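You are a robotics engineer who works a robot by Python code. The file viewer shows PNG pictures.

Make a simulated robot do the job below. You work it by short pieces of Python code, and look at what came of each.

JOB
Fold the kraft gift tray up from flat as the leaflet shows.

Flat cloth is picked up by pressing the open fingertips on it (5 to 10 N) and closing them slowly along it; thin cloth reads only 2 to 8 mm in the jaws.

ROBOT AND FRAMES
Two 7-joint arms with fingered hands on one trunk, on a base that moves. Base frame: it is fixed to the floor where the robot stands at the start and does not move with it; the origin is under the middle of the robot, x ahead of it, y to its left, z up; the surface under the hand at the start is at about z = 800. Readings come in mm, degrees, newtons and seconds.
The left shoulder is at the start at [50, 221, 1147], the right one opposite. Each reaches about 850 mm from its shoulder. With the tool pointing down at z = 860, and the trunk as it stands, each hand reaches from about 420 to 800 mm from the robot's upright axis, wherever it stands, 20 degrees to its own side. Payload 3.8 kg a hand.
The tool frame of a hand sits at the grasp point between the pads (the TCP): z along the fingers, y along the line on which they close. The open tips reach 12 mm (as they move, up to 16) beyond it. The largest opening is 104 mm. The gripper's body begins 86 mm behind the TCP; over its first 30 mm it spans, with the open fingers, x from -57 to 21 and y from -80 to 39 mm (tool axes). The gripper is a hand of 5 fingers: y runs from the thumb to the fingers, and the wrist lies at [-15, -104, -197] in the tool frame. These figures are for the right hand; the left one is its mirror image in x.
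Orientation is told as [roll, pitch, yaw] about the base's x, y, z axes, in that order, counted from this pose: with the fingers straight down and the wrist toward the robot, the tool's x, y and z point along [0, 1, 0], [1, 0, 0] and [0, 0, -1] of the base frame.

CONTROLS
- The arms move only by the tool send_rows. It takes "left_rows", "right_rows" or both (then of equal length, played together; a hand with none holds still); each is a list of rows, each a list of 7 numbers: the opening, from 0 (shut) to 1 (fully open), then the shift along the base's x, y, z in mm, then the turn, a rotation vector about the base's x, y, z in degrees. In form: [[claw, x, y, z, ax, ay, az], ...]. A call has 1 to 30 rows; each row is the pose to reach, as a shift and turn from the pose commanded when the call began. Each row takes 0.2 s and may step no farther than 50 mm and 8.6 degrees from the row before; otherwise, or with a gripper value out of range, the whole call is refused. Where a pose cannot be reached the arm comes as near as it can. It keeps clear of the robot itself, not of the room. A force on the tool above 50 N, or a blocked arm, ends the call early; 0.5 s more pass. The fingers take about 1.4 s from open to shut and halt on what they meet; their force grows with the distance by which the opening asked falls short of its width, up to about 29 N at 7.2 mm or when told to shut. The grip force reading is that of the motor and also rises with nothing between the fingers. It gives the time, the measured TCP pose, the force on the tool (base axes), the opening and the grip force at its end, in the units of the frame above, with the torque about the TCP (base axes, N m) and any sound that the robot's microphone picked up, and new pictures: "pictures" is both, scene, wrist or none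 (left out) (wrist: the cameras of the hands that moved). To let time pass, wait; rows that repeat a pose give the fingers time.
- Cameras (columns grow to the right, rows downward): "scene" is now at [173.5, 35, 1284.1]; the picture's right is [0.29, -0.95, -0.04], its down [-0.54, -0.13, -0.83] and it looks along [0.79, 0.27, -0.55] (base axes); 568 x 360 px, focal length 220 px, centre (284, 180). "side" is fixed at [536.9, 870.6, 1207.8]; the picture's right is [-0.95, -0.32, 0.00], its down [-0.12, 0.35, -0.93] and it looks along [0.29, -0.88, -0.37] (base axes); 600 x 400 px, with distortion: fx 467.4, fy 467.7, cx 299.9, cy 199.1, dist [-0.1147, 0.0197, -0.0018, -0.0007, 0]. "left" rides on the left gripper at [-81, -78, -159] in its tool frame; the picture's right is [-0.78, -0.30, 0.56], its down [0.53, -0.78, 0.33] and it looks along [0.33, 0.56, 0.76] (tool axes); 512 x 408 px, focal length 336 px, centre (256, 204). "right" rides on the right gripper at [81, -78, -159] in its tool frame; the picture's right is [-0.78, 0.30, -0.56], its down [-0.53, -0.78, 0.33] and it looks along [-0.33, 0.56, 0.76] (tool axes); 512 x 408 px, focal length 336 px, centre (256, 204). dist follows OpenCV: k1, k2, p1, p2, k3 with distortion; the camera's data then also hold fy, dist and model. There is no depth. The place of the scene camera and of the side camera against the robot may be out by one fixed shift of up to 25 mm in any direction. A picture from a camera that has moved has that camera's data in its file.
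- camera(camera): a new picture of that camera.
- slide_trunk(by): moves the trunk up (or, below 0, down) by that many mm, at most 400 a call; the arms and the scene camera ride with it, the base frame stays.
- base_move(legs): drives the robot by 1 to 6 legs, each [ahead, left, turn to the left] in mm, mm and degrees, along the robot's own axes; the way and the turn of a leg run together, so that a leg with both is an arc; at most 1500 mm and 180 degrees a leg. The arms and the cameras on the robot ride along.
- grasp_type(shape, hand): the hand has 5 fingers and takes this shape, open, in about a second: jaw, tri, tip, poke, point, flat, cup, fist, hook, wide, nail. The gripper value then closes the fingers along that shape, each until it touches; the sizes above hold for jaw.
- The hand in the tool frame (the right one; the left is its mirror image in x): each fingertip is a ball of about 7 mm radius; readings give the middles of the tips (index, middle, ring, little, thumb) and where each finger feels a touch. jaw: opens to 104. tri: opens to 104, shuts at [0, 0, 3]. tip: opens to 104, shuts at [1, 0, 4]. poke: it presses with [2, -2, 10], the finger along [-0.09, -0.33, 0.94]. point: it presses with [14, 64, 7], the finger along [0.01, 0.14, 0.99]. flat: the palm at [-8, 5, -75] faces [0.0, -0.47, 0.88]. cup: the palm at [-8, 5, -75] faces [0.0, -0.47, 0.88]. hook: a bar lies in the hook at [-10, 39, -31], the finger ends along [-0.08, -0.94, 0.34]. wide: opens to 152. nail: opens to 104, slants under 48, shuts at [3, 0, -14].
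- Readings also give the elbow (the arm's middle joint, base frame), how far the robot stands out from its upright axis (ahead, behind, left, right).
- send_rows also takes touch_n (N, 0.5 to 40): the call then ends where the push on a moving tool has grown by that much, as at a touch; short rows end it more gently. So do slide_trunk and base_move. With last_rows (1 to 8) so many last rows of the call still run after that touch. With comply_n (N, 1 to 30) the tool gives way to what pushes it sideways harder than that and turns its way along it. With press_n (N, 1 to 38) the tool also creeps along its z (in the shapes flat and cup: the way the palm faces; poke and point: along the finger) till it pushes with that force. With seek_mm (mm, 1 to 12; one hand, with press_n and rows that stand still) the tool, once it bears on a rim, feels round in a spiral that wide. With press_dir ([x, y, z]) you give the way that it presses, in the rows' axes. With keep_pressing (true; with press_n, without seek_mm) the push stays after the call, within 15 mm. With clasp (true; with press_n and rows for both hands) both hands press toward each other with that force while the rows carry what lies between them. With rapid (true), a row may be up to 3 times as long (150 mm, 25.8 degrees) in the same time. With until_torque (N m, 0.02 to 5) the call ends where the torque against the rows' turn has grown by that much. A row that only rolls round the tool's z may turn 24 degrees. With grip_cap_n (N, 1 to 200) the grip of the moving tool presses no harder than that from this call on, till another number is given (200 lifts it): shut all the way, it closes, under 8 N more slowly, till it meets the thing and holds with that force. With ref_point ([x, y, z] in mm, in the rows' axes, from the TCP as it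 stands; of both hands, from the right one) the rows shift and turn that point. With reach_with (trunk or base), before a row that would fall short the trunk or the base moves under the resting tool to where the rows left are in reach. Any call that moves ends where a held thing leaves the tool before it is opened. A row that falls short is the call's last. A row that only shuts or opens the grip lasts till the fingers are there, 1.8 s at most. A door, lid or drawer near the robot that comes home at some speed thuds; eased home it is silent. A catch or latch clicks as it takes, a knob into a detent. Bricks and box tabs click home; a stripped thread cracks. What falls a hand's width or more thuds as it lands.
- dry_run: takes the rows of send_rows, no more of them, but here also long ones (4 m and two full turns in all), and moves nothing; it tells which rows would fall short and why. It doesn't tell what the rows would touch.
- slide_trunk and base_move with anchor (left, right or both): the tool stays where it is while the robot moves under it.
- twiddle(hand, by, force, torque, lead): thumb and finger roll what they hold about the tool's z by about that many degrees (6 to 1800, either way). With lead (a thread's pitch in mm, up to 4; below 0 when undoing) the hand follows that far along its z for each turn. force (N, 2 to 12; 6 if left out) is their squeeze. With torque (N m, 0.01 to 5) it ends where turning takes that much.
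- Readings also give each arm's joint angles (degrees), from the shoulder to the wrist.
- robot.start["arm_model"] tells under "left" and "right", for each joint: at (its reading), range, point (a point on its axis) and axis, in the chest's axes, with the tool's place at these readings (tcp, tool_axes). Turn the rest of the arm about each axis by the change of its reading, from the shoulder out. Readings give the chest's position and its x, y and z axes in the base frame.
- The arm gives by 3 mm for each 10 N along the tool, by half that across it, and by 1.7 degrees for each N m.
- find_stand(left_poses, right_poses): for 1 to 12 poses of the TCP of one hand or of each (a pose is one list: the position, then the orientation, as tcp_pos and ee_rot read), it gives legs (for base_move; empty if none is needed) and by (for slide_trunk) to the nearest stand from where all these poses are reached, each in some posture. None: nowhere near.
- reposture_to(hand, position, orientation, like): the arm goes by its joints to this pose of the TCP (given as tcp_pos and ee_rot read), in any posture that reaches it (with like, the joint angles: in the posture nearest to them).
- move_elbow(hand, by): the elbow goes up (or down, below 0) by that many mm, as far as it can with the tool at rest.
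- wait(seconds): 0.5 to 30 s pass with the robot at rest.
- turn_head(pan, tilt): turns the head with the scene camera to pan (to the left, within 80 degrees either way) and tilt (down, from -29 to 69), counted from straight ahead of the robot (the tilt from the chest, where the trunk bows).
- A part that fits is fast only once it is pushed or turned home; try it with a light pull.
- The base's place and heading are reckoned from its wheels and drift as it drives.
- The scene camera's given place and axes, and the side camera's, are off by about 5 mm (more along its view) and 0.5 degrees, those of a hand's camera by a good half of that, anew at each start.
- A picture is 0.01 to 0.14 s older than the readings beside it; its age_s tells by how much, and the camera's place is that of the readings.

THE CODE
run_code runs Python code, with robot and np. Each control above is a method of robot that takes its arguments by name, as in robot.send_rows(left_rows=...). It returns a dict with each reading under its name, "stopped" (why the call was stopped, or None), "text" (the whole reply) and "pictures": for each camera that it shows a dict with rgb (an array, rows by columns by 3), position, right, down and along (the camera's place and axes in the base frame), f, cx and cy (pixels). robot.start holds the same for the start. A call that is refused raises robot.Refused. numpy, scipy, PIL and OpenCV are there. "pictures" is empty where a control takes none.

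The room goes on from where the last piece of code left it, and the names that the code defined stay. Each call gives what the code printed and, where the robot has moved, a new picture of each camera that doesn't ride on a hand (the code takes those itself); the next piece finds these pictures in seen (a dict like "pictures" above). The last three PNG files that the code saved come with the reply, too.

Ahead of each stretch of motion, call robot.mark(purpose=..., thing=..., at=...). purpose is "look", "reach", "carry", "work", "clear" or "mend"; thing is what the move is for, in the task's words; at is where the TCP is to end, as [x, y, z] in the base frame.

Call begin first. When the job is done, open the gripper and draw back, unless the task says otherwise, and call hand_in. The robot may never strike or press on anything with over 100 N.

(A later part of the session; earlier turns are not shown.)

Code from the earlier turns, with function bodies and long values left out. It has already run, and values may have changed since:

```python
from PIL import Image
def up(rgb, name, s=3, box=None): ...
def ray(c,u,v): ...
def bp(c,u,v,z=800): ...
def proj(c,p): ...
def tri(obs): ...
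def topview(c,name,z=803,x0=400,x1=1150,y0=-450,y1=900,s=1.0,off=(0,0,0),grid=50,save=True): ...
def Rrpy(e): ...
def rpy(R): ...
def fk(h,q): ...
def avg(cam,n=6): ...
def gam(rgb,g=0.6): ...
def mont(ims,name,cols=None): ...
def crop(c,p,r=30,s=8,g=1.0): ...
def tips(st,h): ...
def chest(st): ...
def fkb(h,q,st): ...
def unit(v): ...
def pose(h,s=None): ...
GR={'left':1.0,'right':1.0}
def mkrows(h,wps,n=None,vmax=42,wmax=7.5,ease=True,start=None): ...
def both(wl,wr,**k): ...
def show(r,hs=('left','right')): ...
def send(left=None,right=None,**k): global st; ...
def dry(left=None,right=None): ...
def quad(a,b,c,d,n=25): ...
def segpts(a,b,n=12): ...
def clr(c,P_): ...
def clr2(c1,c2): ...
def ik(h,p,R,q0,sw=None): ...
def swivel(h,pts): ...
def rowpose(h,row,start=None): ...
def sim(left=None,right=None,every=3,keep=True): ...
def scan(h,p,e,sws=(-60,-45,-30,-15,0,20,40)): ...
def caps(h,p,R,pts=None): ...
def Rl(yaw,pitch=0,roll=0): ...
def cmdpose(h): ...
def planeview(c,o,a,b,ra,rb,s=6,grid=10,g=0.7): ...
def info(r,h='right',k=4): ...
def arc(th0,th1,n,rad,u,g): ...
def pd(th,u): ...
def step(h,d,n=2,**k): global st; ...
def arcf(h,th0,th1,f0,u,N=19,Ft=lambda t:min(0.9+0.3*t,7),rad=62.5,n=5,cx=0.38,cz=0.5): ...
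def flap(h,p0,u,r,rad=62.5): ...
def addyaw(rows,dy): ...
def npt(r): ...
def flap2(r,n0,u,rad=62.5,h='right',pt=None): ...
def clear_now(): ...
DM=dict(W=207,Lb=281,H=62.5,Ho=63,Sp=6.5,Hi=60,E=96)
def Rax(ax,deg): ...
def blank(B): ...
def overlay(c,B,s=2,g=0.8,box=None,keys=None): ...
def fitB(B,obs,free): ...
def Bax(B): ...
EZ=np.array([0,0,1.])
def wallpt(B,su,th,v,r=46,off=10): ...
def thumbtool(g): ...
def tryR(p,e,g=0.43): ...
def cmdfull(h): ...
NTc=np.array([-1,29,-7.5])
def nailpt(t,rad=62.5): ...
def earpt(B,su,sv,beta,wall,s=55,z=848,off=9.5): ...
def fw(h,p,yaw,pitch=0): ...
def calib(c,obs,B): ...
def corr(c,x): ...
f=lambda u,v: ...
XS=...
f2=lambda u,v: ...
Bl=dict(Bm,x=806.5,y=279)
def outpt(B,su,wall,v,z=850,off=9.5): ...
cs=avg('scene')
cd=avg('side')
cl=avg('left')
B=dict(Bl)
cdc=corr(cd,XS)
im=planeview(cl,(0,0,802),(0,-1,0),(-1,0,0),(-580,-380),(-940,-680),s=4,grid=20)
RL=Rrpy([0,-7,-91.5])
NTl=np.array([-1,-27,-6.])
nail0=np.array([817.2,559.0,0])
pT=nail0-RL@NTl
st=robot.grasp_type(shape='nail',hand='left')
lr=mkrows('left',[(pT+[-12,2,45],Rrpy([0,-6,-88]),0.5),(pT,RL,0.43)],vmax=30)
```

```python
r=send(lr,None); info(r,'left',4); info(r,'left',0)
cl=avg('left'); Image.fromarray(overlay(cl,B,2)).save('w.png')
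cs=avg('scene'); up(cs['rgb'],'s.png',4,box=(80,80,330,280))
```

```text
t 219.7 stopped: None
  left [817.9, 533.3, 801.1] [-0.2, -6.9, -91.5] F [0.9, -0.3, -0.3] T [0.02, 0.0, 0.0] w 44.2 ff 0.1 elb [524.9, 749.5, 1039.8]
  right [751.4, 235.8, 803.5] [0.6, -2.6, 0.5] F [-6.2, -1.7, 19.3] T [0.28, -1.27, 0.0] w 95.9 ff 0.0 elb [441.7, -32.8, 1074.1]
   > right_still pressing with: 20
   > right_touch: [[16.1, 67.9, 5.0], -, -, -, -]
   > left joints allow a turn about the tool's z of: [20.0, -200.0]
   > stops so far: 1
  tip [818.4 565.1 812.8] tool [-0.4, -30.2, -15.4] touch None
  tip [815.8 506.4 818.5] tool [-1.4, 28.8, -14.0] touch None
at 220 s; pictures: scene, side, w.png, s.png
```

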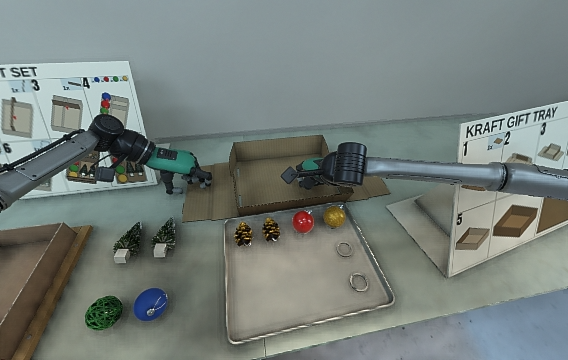

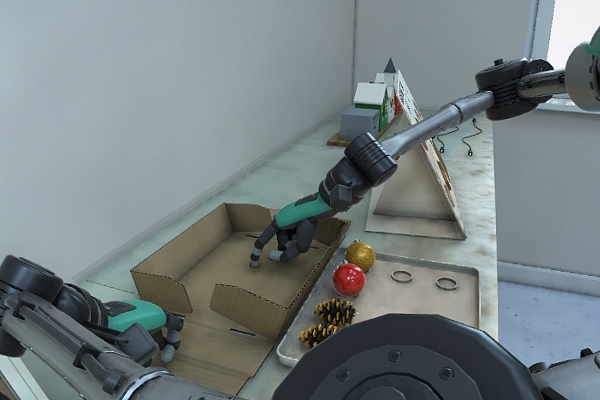

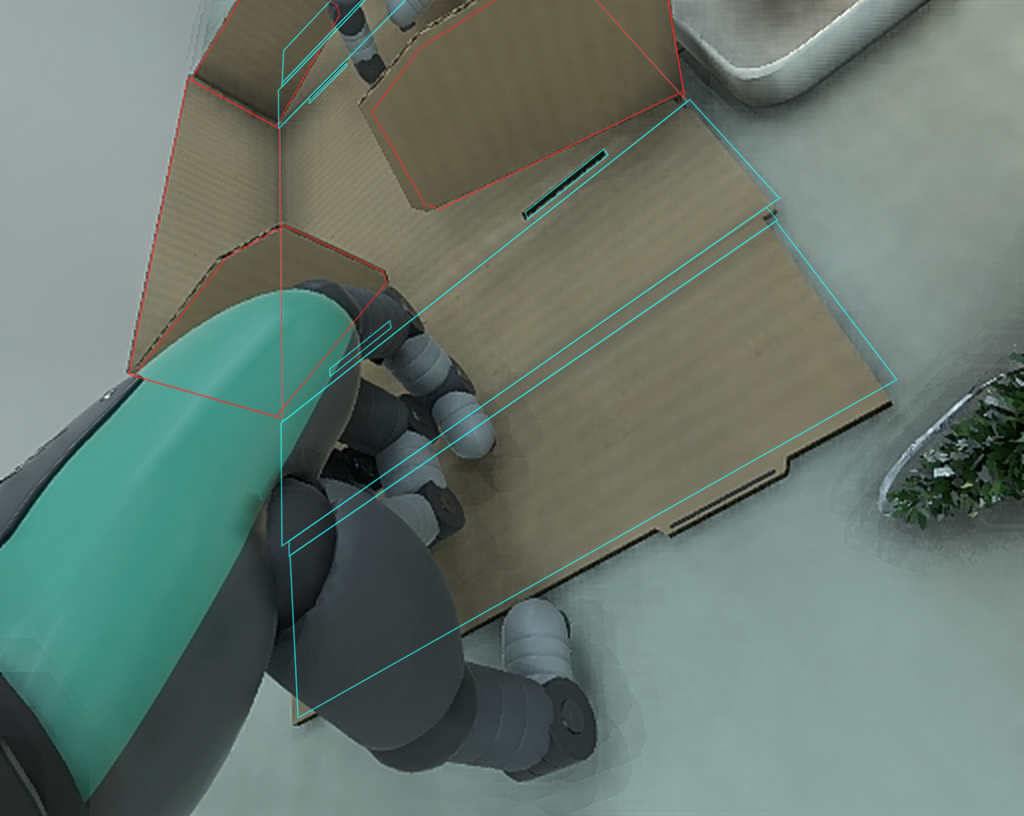

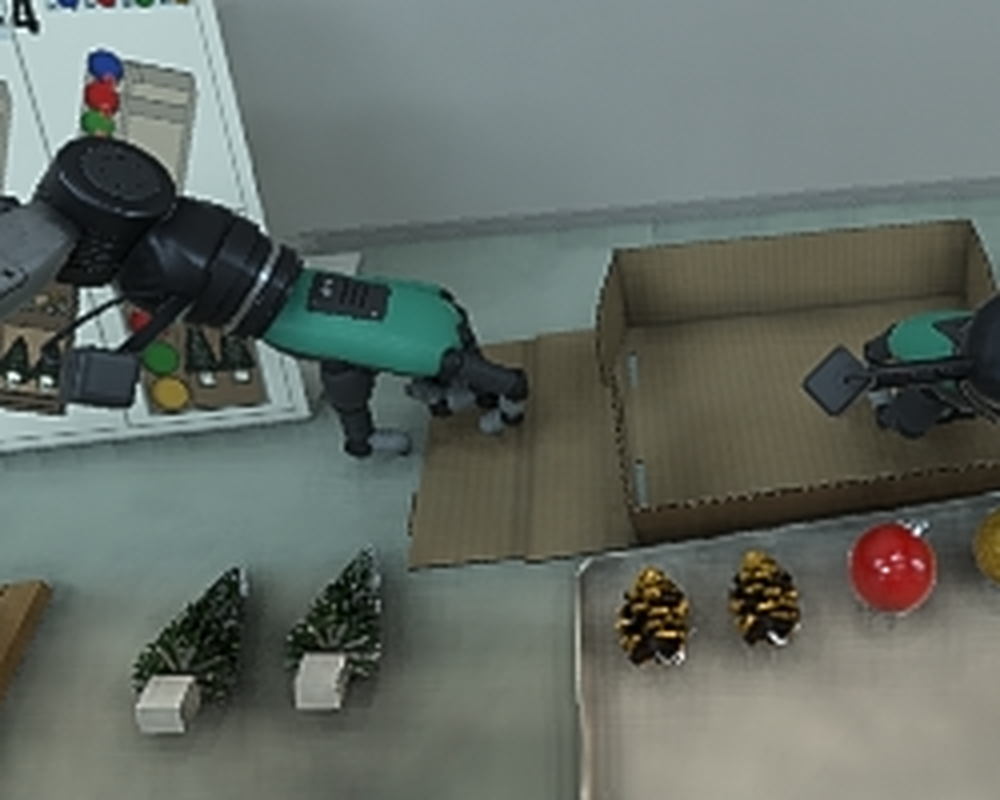

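```python
robot.mark(purpose='work',thing='fold up the left end wall of the gift tray',at=[817,430,900])
U=np.array([-np.sin(np.radians(1.5)),-np.cos(np.radians(1.5)),0])
r,F=step('left',U*2+[0,0,-6.0],n=3); info(r,'left',4)
```

```text
[-0.1 -2.  -6. ] -> [816.8 529.8 795.9] F [-0.26, 0.88, 1.94] touch [None, None, None, None, [2.8, -33.1, -7.2]] other [-5.0, -2.1, 19.1]  []
  tip [817.2 561.6 807.7] tool [-0.4, -30.2, -15.4] touch [None, None, None, None, [2.8, -33.1, -7.2]]
  touch 4 [820.4 563.4 799.2] rel [ 3.2  1.8 -8.5]
at 220 s; pictures: scene, side
```

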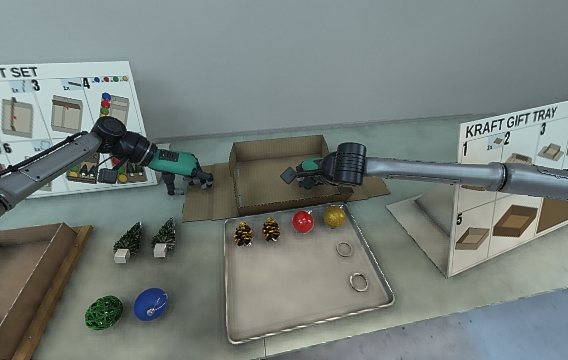

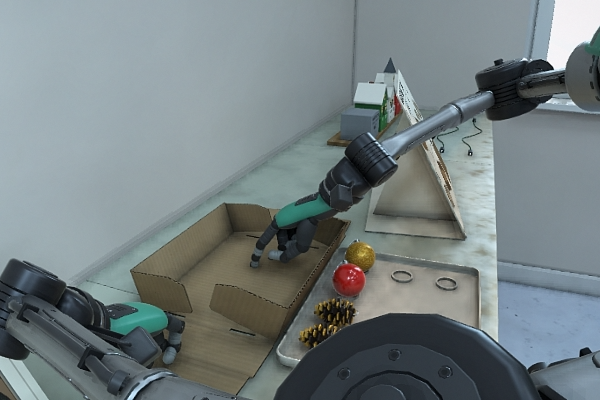

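```python
r,F=step('left',U*6.5+[0,0,-0.8],n=3); info(r,'left',4)
```

```text
[-0.2 -6.5 -0.8] -> [819.1 525.  796.8] F [-0.03, 1.54, 3.72] touch [None, None, None, None, [2.5, -32.4, -7.1]] other [-3.8, -2.0, 18.8]  []
  tip [819.4 556.8 808.6] tool [-0.4, -30.2, -15.4] touch [None, None, None, None, [2.5, -32.4, -7.1]]
  touch 4 [822.4 557.9 800.1] rel [ 2.9  1.2 -8.5]
at 221 s; pictures: scene, side
```

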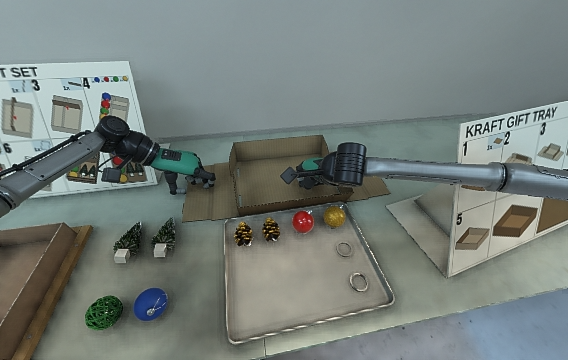

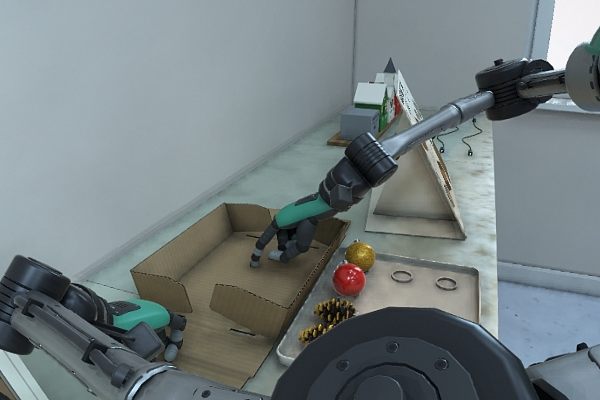

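```python
r,F=step('left',U*3.0,n=3); info(r,'left',4)
if F[1]<5.5:
    r,F=step('left',U*min(3,(7.5-F[1])*0.45),n=3); info(r,'left',4)
cl=avg('left'); up(gam(cl['rgb'],0.8),'w.png',5,box=(180,240,360,408))
```

```text
[-0.1 -3.   0. ] -> [819.  524.8 795.5] F [0.77, 5.61, 4.96] touch [None, None, None, None, [2.1, -29.3, -7.5]] other [-3.0, -3.1, 18.6]  []
  tip [818.6 557.  806.8] tool [-1.1, -30.7, -14.9] touch [None, None, None, None, [2.1, -29.3, -7.5]]
  touch 4 [821.8 554.7 799.6] rel [ 3.1 -2.3 -7.2]
at 222 s; pictures: scene, side, w.png
```

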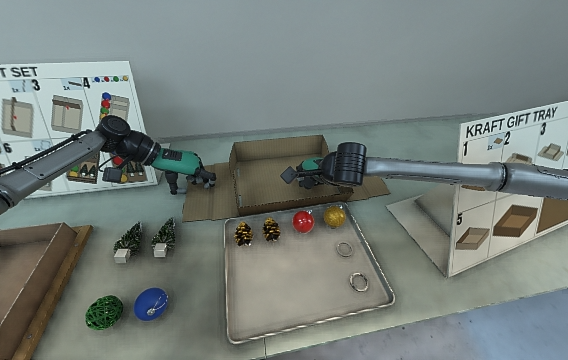

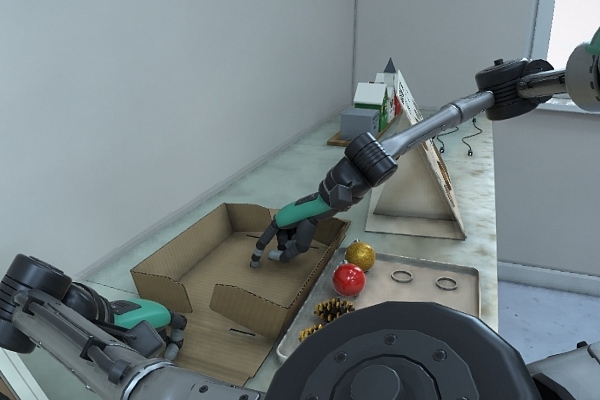

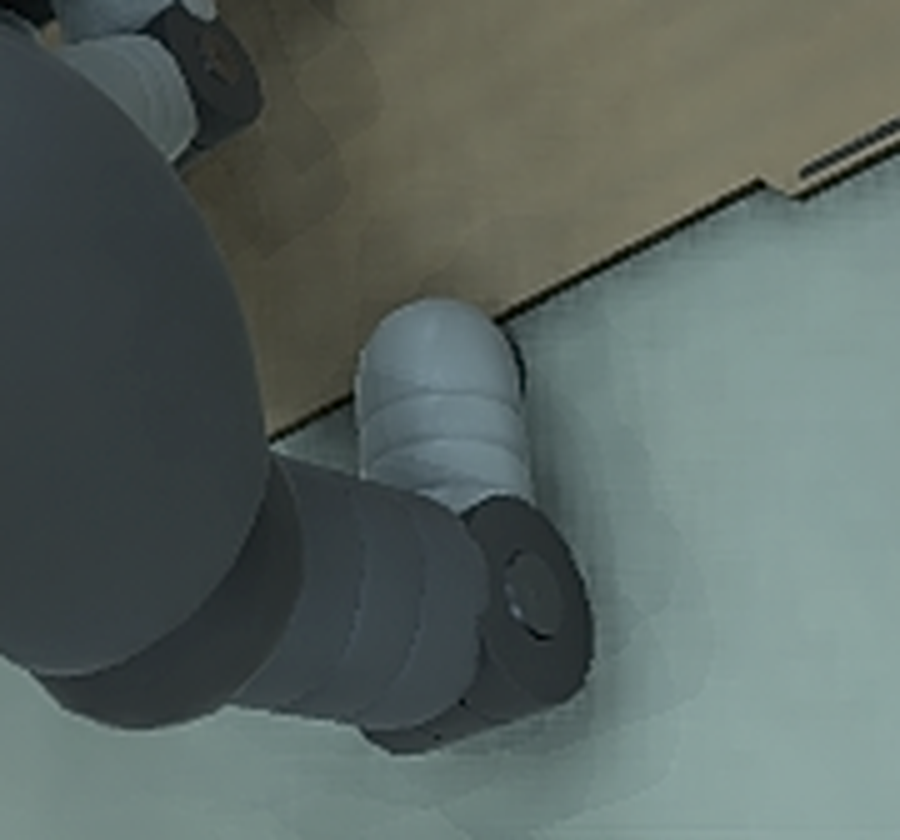

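```python
def nptl(r): p,R=pose('left',r); return p+R@NTl
n0=nptl(r); n0[2]=800.5
f0=(-F@U*1.0, -F[2]); f0=(F@(-U), -F[2]); print(n0,f0)
FtE=lambda t:min(0.6+0.11*t,2.2)
rows=arcf('left',0,9,f0,U,N=7.5,Ft=FtE,rad=131,n=5,cx=0.55,cz=0.5)
rows=rows+[rows[-1]]*2
print(np.array(rows)[:,1:4])
r=robot.send_rows(left_rows=rows); st=r
th,f0=flap2(r,n0,U,131,'left',nptl(r)); print(f0)
cl=avg('left'); up(gam(cl['rgb'],0.8),'w.png',2)
```

```text
[818.6 552.3 800.5] (np.float64(5.628233843309939), np.float64(-4.96))
[[-0.  -1.1  6.9]
 [-0.  -1.3 11. ]
 [-0.  -1.6 15.1]
 [-0.1 -2.1 19.1]
 [-0.1 -2.7 23.2]
 [-0.1 -2.7 23.2]
 [-0.1 -2.7 23.2]]
  theta 8.8 radius 130.2 N 7.8 Ft 0.5 [None, None, None, None, [2.6, -25.3, -6.1]] [-3.6, -3.3, 19.5] [532.6, 750.9, 1047.5]
(np.float64(7.7555577883215365), np.float64(-0.68))
at 224 s; pictures: scene, side, w.png
```

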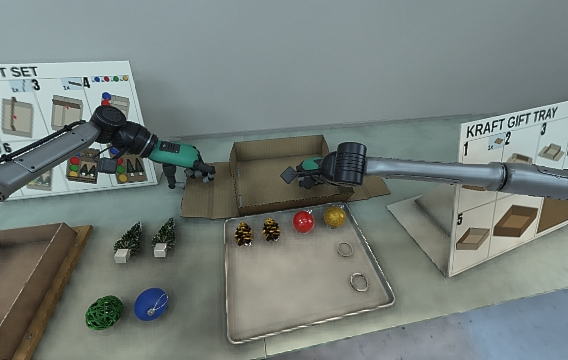

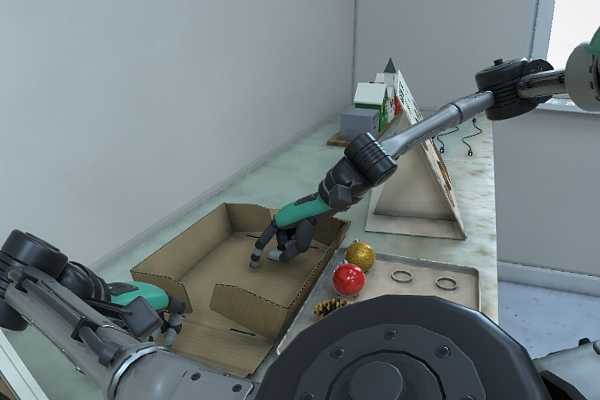

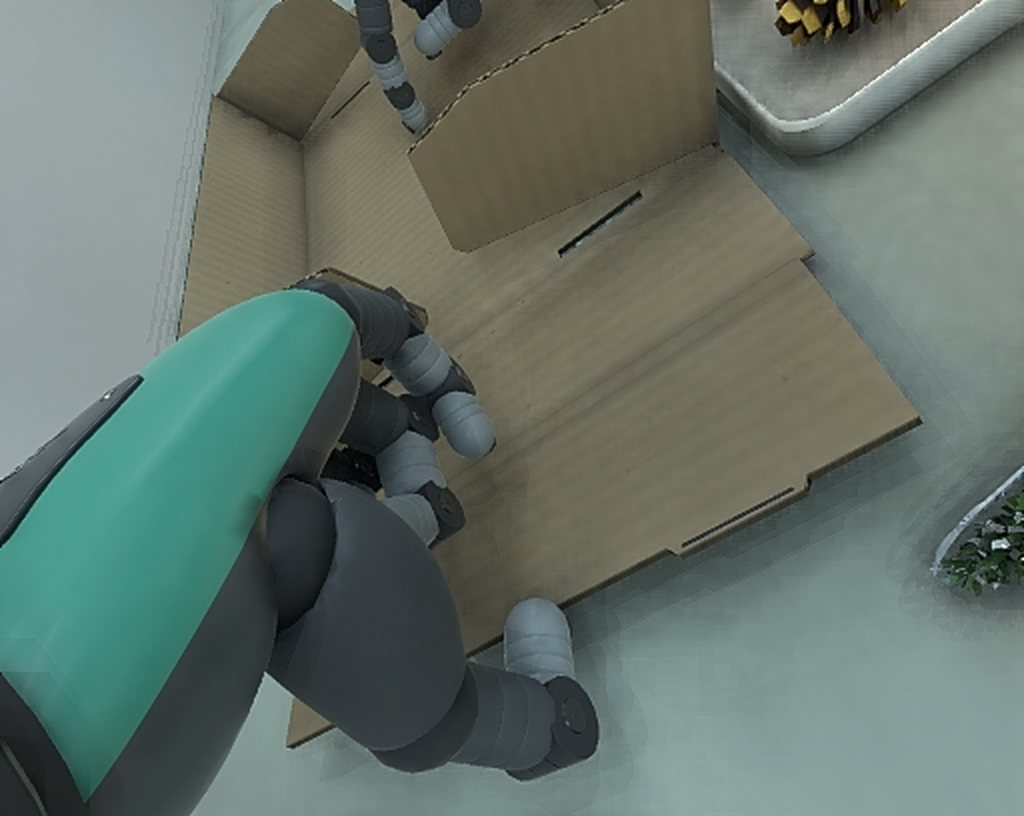

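```python
FtE=lambda t:min(0.3+0.06*t,2.0)
rows=arcf('left',th,38,f0,U,N=7.0,Ft=FtE,rad=130.5,n=8,cx=0.55,cz=0.5)
rows=rows+[rows[-1]]*2
r=robot.send_rows(left_rows=rows); st=r
th,f0=flap2(r,n0,U,131,'left',nptl(r)); print(f0)
cl=avg('left'); up(gam(cl['rgb'],0.8),'w.png',2)
cs=avg('scene'); up(cs['rgb'],'s.png',5,box=(130,100,300,250))
```

```text
theta 38.2 radius 127.8 N -0.2 Ft -0.3 None [-3.4, -1.9, 19.9] [536.9, 748.7, 1070.6]
(np.float64(-0.3235551167552806), np.float64(-0.14))
at 226 s; pictures: scene, side, w.png, s.png
```

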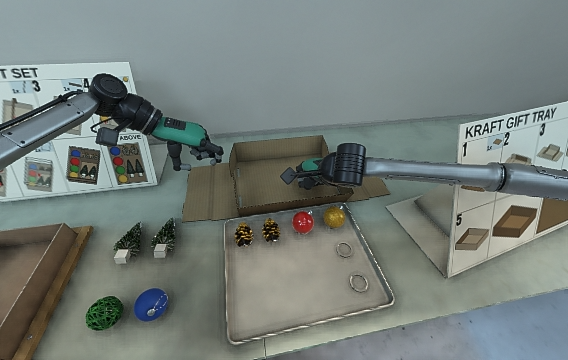

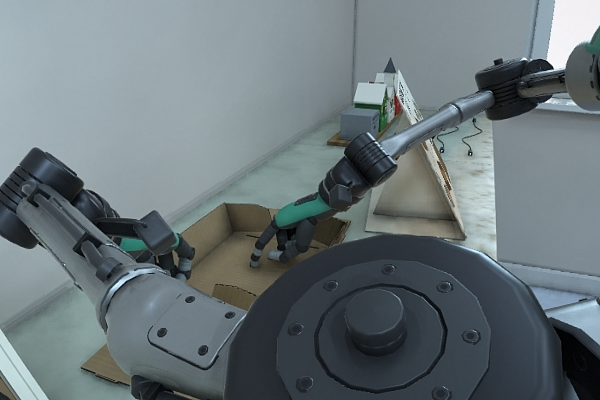

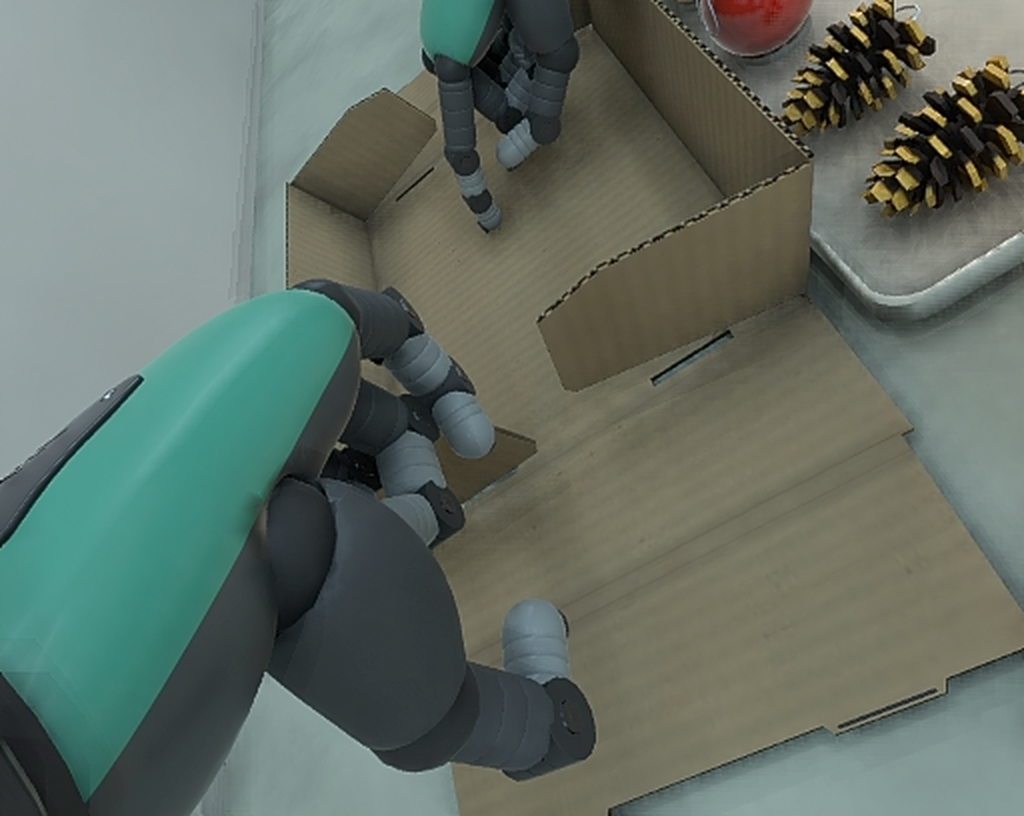

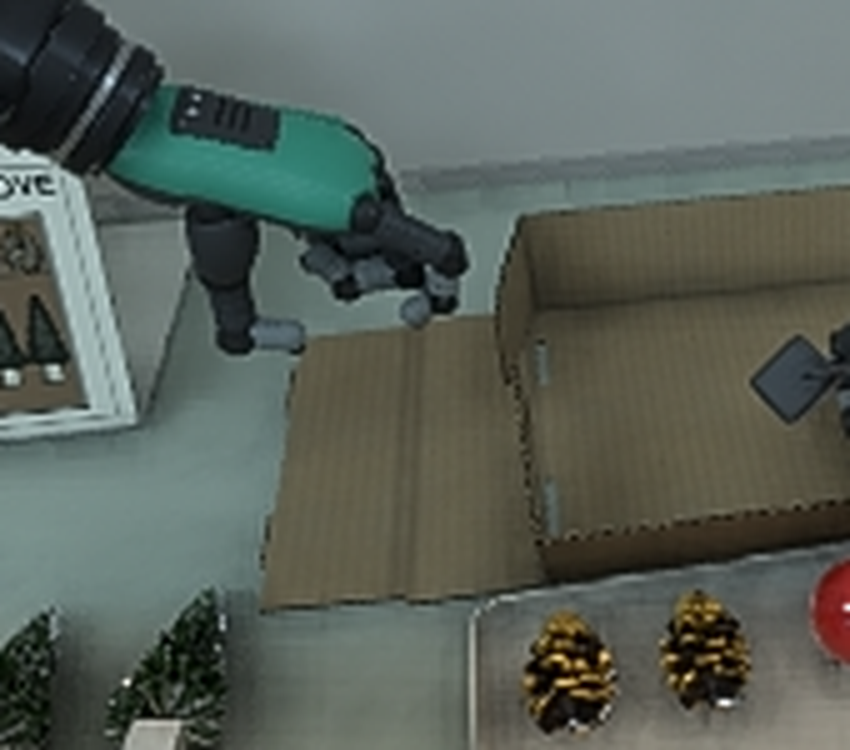

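```python
cd=avg('side'); cdc=corr(cd,XS)
B=dict(B); B.update(x=809.5,y=281.5,yaw=-1.55,N=73,NL=89)
Image.fromarray(overlay(cl,B,2)).save('w.png')
Image.fromarray(overlay(cdc,B,8,box=(60,310,170,400))).save('d.png')
for uv in [(808,296),(912,431),(903,436),(609,808),(833,735),(946,692),(652,383),(732,334)]:
    print(uv,bp(cl,uv[0]/2,uv[1]/2,802).round(1))
```

```text
(808, 296) [710.7 423.8 802. ]
(912, 431) [713.8 490.3 802. ]
(903, 436) [716.7 490.3 802. ]
(609, 808) [855.5 550.7 802. ]
(833, 735) [780.9 556.7 802. ]
(946, 692) [749.1 557.9 802. ]
(652, 383) [777.6 416.7 802. ]
(732, 334) [740.7 418.7 802. ]
at 226 s; pictures: w.png, d.png
```

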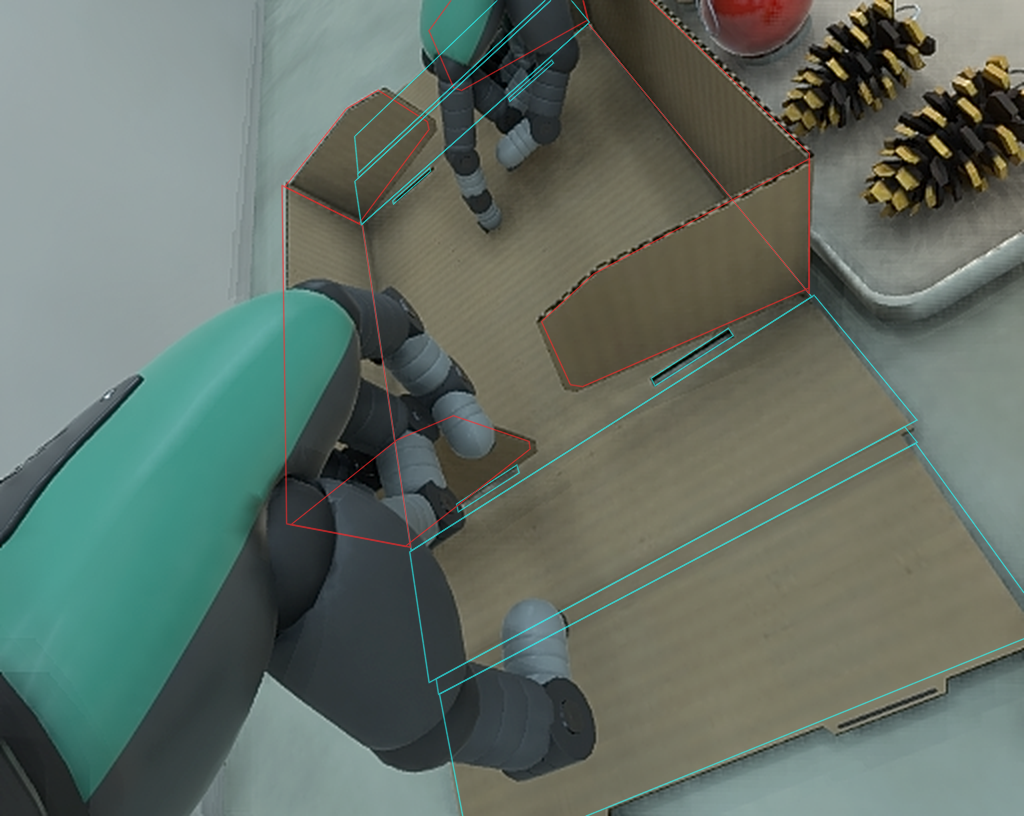

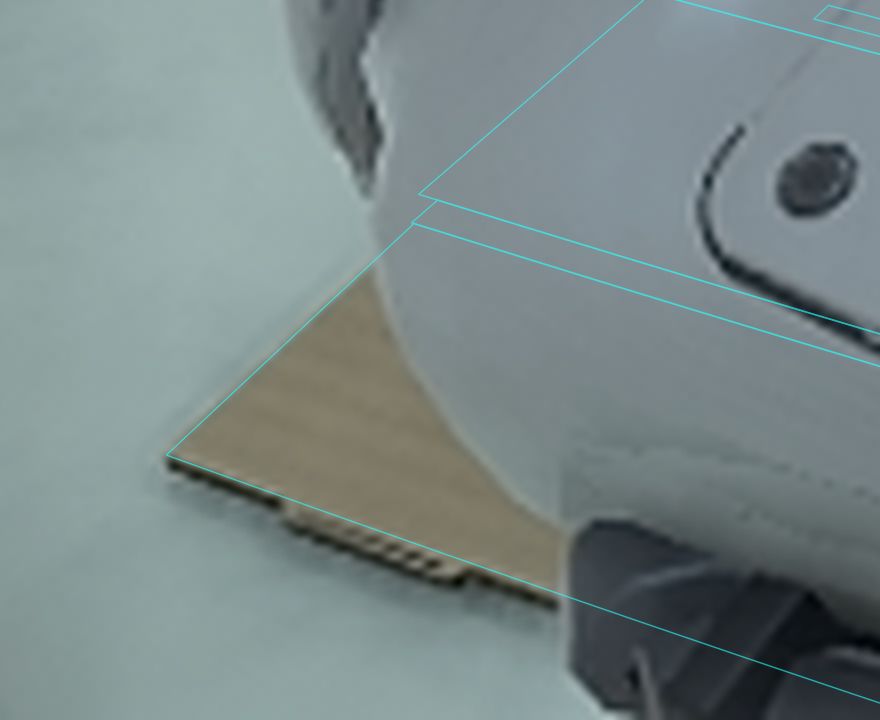

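```python
robot.mark(purpose='mend',thing='left end flap of the gift tray (slipped off the nail)',at=[818,525,796])
pc,Rc=cmdpose('left'); print(pc,pose('left')[0])
p1=np.array([818,533,815.]); p2=np.array([818,530.5,795.5]); p3=np.array([817.8,521.5,794.6])
lr=mkrows('left',[(p1,RL,0.43),(p2,RL,0.43)],vmax=20,start=(pc,Rc))
last=np.array(lr[-1]); 
for f in (0.5,1,1): 
    x=last.copy(); x[1:4]+= f*(p3-p2); lr.append(x.round(2).tolist())
print(np.array(lr)[:,1:4]+pc)
r=send(lr,None); info(r,'left',4)
```

```text
[817.9 492.6 877.9] [817.8 494.2 876.8]
[[818.  497.5 874.5]
 [818.  510.3 863.6]
 [818.  523.  848. ]
 [818.  530.6 831.5]
 [818.  533.  814.3]
 [818.  531.6 800.3]
 [818.  530.5 795.5]
 [817.9 526.  795. ]
 [817.8 521.5 794.6]
 [817.8 521.5 794.6]]
t 228.2 stopped: None
  left [819.2, 524.0, 796.8] [0.3, -6.6, -91.4] F [-0.6, 5.2, 6.7] T [0.2, -0.04, 0.0] w 43.1 ff 0.1 elb [528.5, 744.4, 1037.8]
  right [750.3, 235.5, 804.3] [0.6, -2.9, 0.1] F [-3.3, -2.5, 19.5] T [0.28, -1.3, -0.13] w 0.0 ff 0.0 elb [442.3, -33.2, 1074.2]
   > left_touch: [-, -, -, -, [2.3, -30.3, -6.6]]
   > right_still pressing with: 20
   > right_touch: [[15.6, 67.6, 4.5], -, -, -, -]
   > left joints allow a turn about the tool's z of: [20.0, -200.0]
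   > stops so far: 1
  tip [819.7 556.9 808.3] tool [-0.2, -31.4, -15.2] touch [None, None, None, None, [2.3, -30.3, -6.6]]
  touch 4 [822.2 554.8 799.9] rel [ 2.5 -2.1 -8.4]
at 228 s; pictures: scene, side
```

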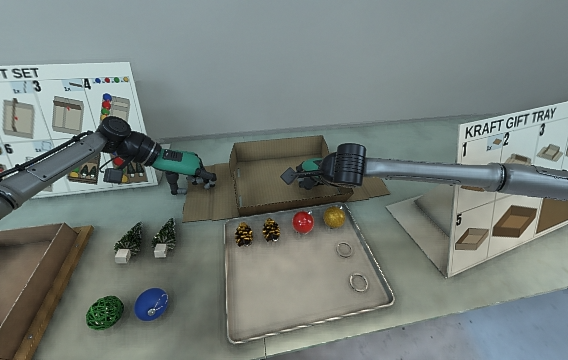

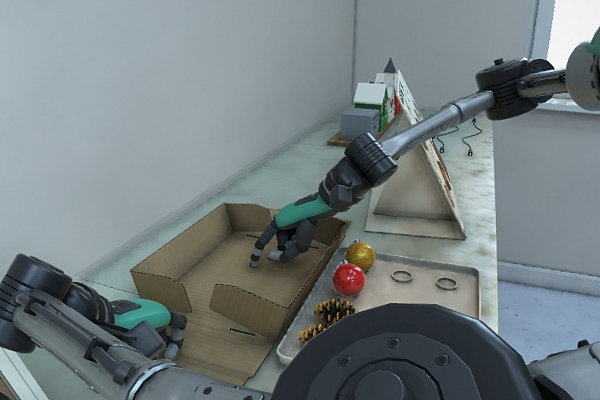

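```python
robot.mark(purpose='work',thing='fold up the left end wall of the gift tray',at=[817,430,900])
n0=nptl(r); n0[2]=800.5; print(n0)
rows=[[0.43,*(U*a+[0,0,b]).round(2),0,0,0] for a,b in [(2.5,1),(3.0,5),(3.2,10),(3.8,15.5),(4.8,21),(4.8,21),(4.8,21)]]
r=robot.send_rows(left_rows=rows); st=r
th,f0=flap2(r,n0,U,131,'left',nptl(r)); print(f0,nptl(r))
cl=avg('left'); 
Bq=dict(B); Bq.update(L1=3,L2=5,L3=5); DM.update(Hi=60.5,Ho=63.5)
Image.fromarray(overlay(cl,Bq,2)).save('w.png')
```

```text
[818.8 551.5 800.5]
  theta 7.7 radius 130.8 N 8.2 Ft 0.4 [None, None, None, None, [1.9, -25.4, -7.0]] [-4.8, -2.6, 20.2] [528.2, 749.7, 1045.4]
(np.float64(8.152605691909919), np.float64(-0.74)) [819.9 550.1 818.1]
at 230 s; pictures: scene, side, w.png
```

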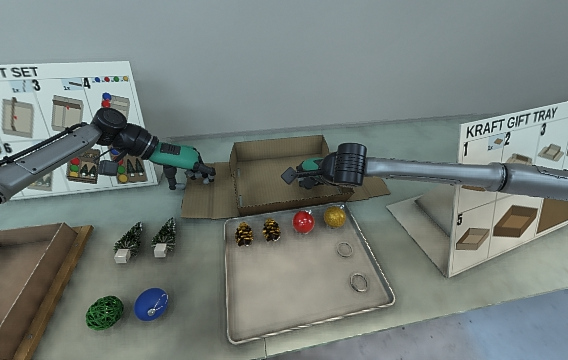

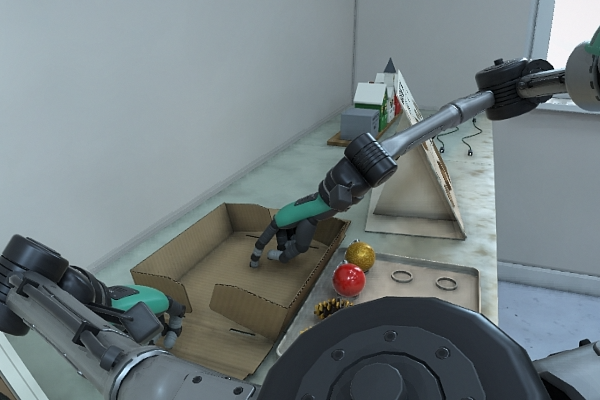

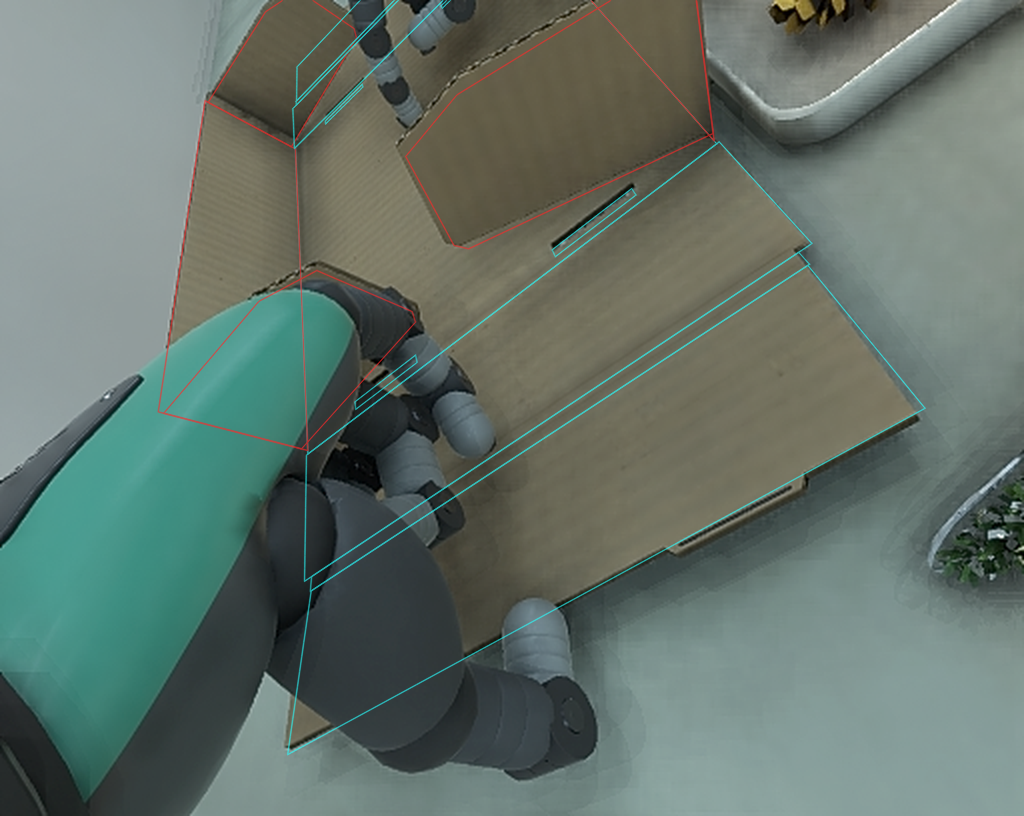

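```python
def arcp(h,th0,th1,u,rad,n,N,hold=1,dF=0,cz=0.5):
    a0=np.radians(th0); rows=[]
    am=np.radians((th0+th1)/2); pd=u*np.cos(am)-EZ*np.sin(am); tn=u*np.sin(am)+EZ*np.cos(am)
    for i,t in enumerate(np.linspace(th0,th1,n+1)[1:]):
        a=np.radians(t); d=u*rad*(np.cos(a0)-np.cos(a))+EZ*rad*(np.sin(a)-np.sin(a0))+tn*cz*dF*(i+1)/n
        rows.append([GR[h],*d.round(2),0,0,0])
    rows+= [rows[-1]]*hold
    global st
    st=robot.send_rows(**{h+'_rows':rows},press_n=N,press_dir=pd.round(4).tolist()); return st
r=arcp('left',14.5,36,U,64,7,11,hold=1,dF=2)
n1=n0.copy(); th,f0=flap2(r,n1,U,64,'left',nptl(r)); print(f0,nptl(r),r['stopped'],r['left_force'])
cl=avg('left'); 
Bq=dict(B); Bq.update(y=280.5,L1=0,L2=th/2,L3=th/2)
Image.fromarray(overlay(cl,Bq,2)).save('w.png')
```

```text
theta 38.9 radius 66.4 N 9.3 Ft 3.9 [None, None, None, None, [2.7, -24.8, -6.6]] [-3.2, -2.8, 19.0] [533.5, 752.2, 1052.2]
(np.float64(9.657410629801095), np.float64(-2.8)) [818.6 539.2 842.2] None [-1.5, 9.7, 2.8]
at 232 s; pictures: scene, side, w.png
```

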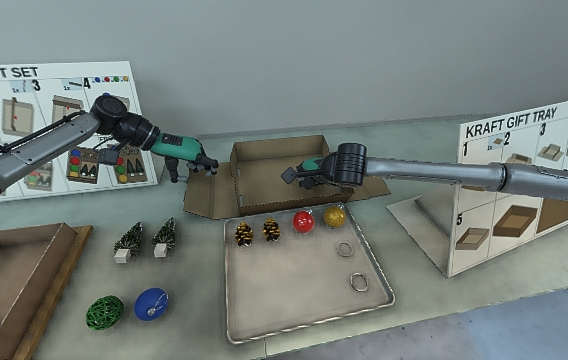

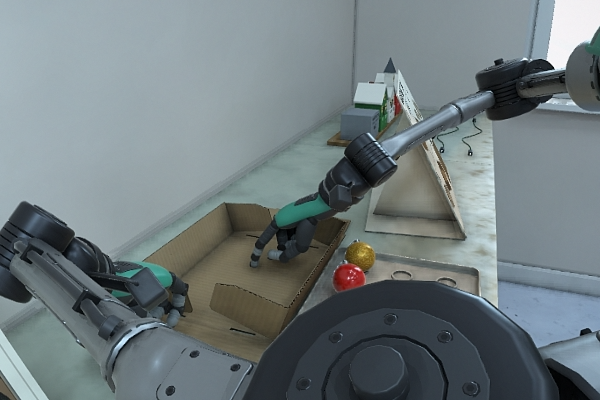

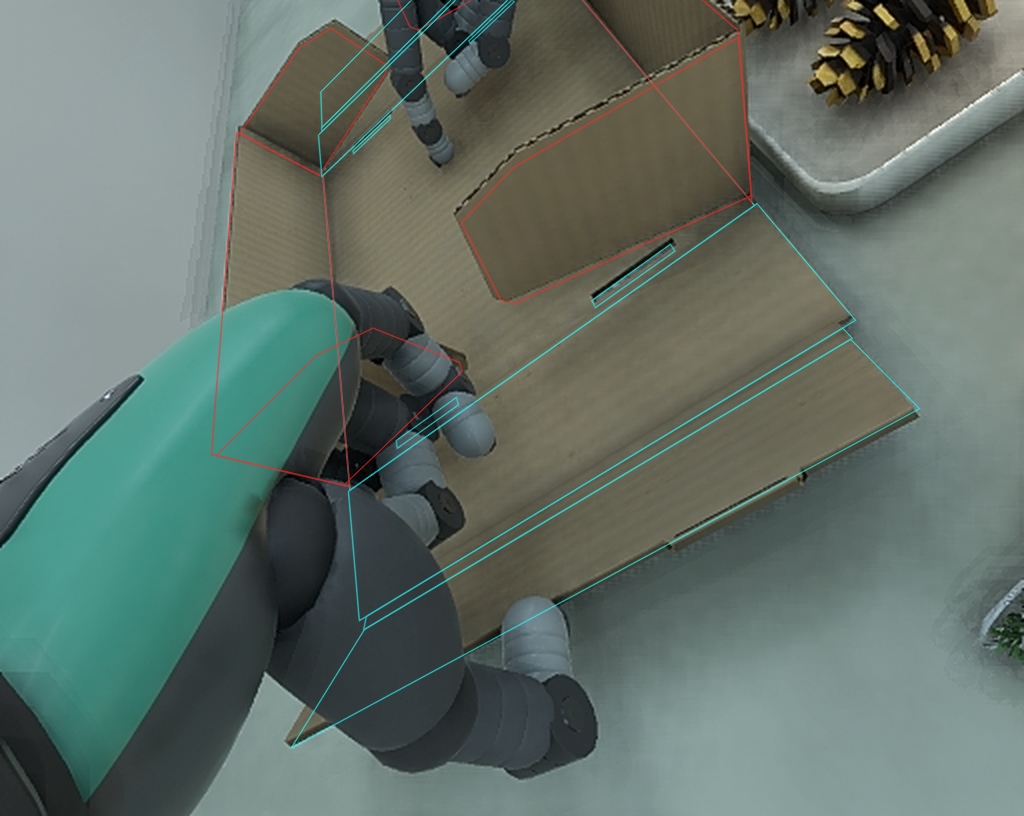

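```python
r=arcp('left',38,53,U,65,5,13,hold=0,dF=0.5)
th,f0=flap2(r,n1,U,64,'left',nptl(r)); print(f0,nptl(r),r['stopped'],r['left_force'])
if r['left_force'][1]>4:
    r=arcp('left',th,68,U,65,4,13,hold=1,dF=0)
    th,f0=flap2(r,n1,U,64,'left',nptl(r)); print(f0,nptl(r),r['stopped'],r['left_force'])
cl=avg('left'); 
Bq=dict(B); Bq.update(y=280.5,L1=0,L2=th/2,L3=th/2)
Image.fromarray(overlay(cl,Bq,2)).save('w.png')
```

```text
theta 55.4 radius 62.1 N 11.2 Ft 3.7 [None, None, None, None, [0.5, -25.8, -7.9]] [-2.6, -2.8, 19.7] [535.8, 746.1, 1056.1]
(np.float64(9.373219601293153), np.float64(-7.1)) [818.6 522.7 851.6] None [-0.9, 9.4, 7.1]
  theta 71.5 radius 63.2 N 11.1 Ft 3.2 [None, None, None, None, [0.0, -24.3, -9.1]] [-1.3, -4.3, 18.7] [538.2, 740.7, 1057.2]
(np.float64(6.5480021430537185), np.float64(-9.5)) [818.4 507.5 860.5] None [-1.9, 6.6, 9.5]
at 234 s; pictures: scene, side, w.png
```

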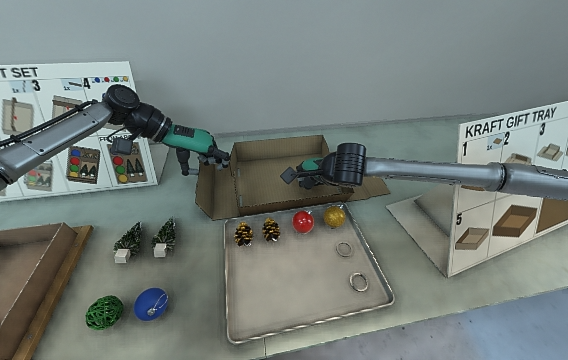

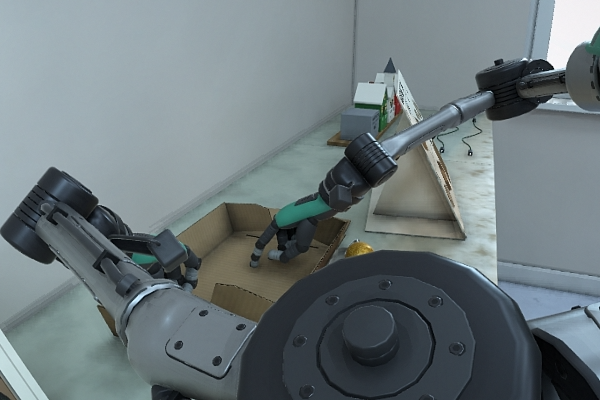

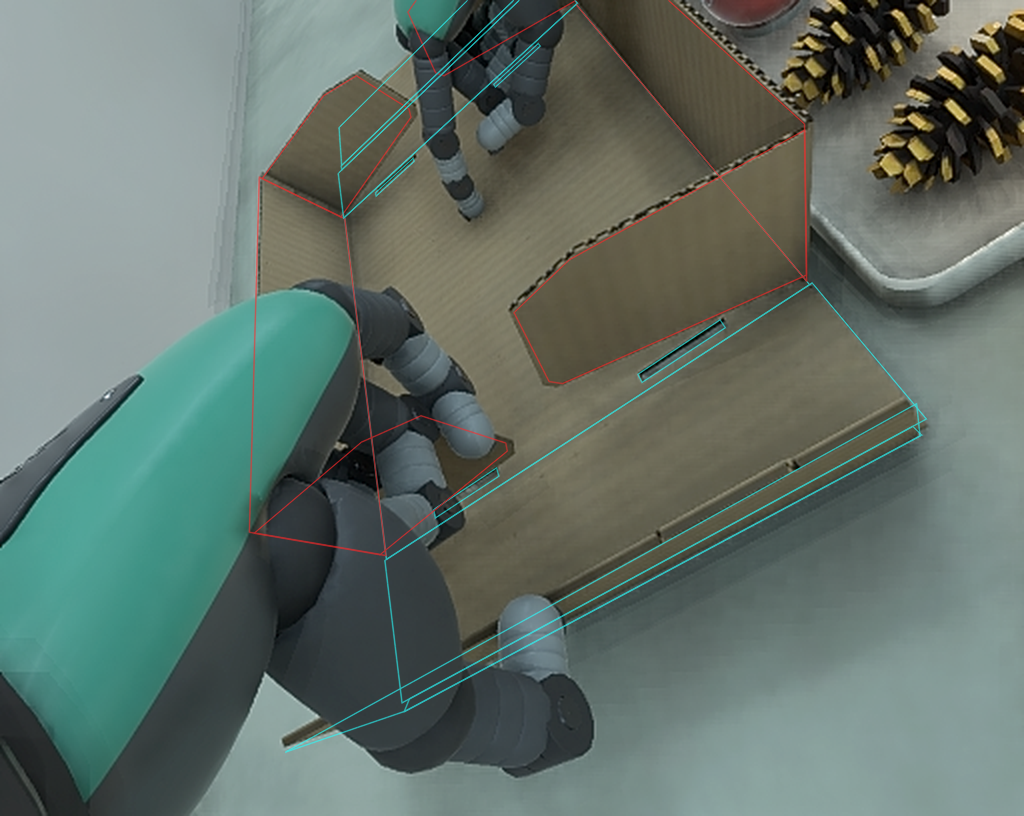

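```python
pc,Rc=cmdfull('left'); print(pc,rpy(Rc),pose('left')[0])
def nl(y,z,R=RL,x=None,g=0.43):
    x=818+(y-552)*0.027 if x is None else x
    return (np.array([x,y,z])-R@NTl,R,g)
lr=mkrows('left',[nl(521,860),nl(545,851),nl(559,836),nl(560,824)],vmax=14,start=(pc,Rc))
r=send(lr,None); print(nptl(r))
cl=avg('left'); cd=avg('side'); cdc=corr(cd,XS)
Bq=dict(B); Bq.update(y=280.5,L1=0,L2=18,L3=18)
Image.fromarray(overlay(cl,Bq,2)).save('w.png')
Image.fromarray(overlay(cdc,Bq,5,box=(50,240,250,400))).save('d.png')
```

```text
[817.9 478.1 852.4] [ -0.1  -6.9 -91.1] [818.7 480.  857.7]
t 236.4 stopped: None
  left [817.7, 531.5, 822.2] [0.3, -7.3, -92.3] F [0.5, 0.7, -0.2] T [0.01, 0.0, -0.02] w 44.4 ff 0.0 elb [526.0, 756.9, 1042.4]
  right [751.9, 236.2, 803.7] [0.5, -2.9, 0.0] F [-1.0, -1.9, 20.4] T [0.29, -1.36, -0.18] w 0.0 ff 0.0 elb [442.3, -33.2, 1074.2]
   > right_still pressing with: 20
   > right_touch: [[15.2, 65.8, 5.8], -, -, -, -]
   > left joints allow a turn about the tool's z of: [20.0, -210.0]
   > stops so far: 1
[817.8 559.1 824.7]
at 236 s; pictures: scene, side, w.png, d.png
```

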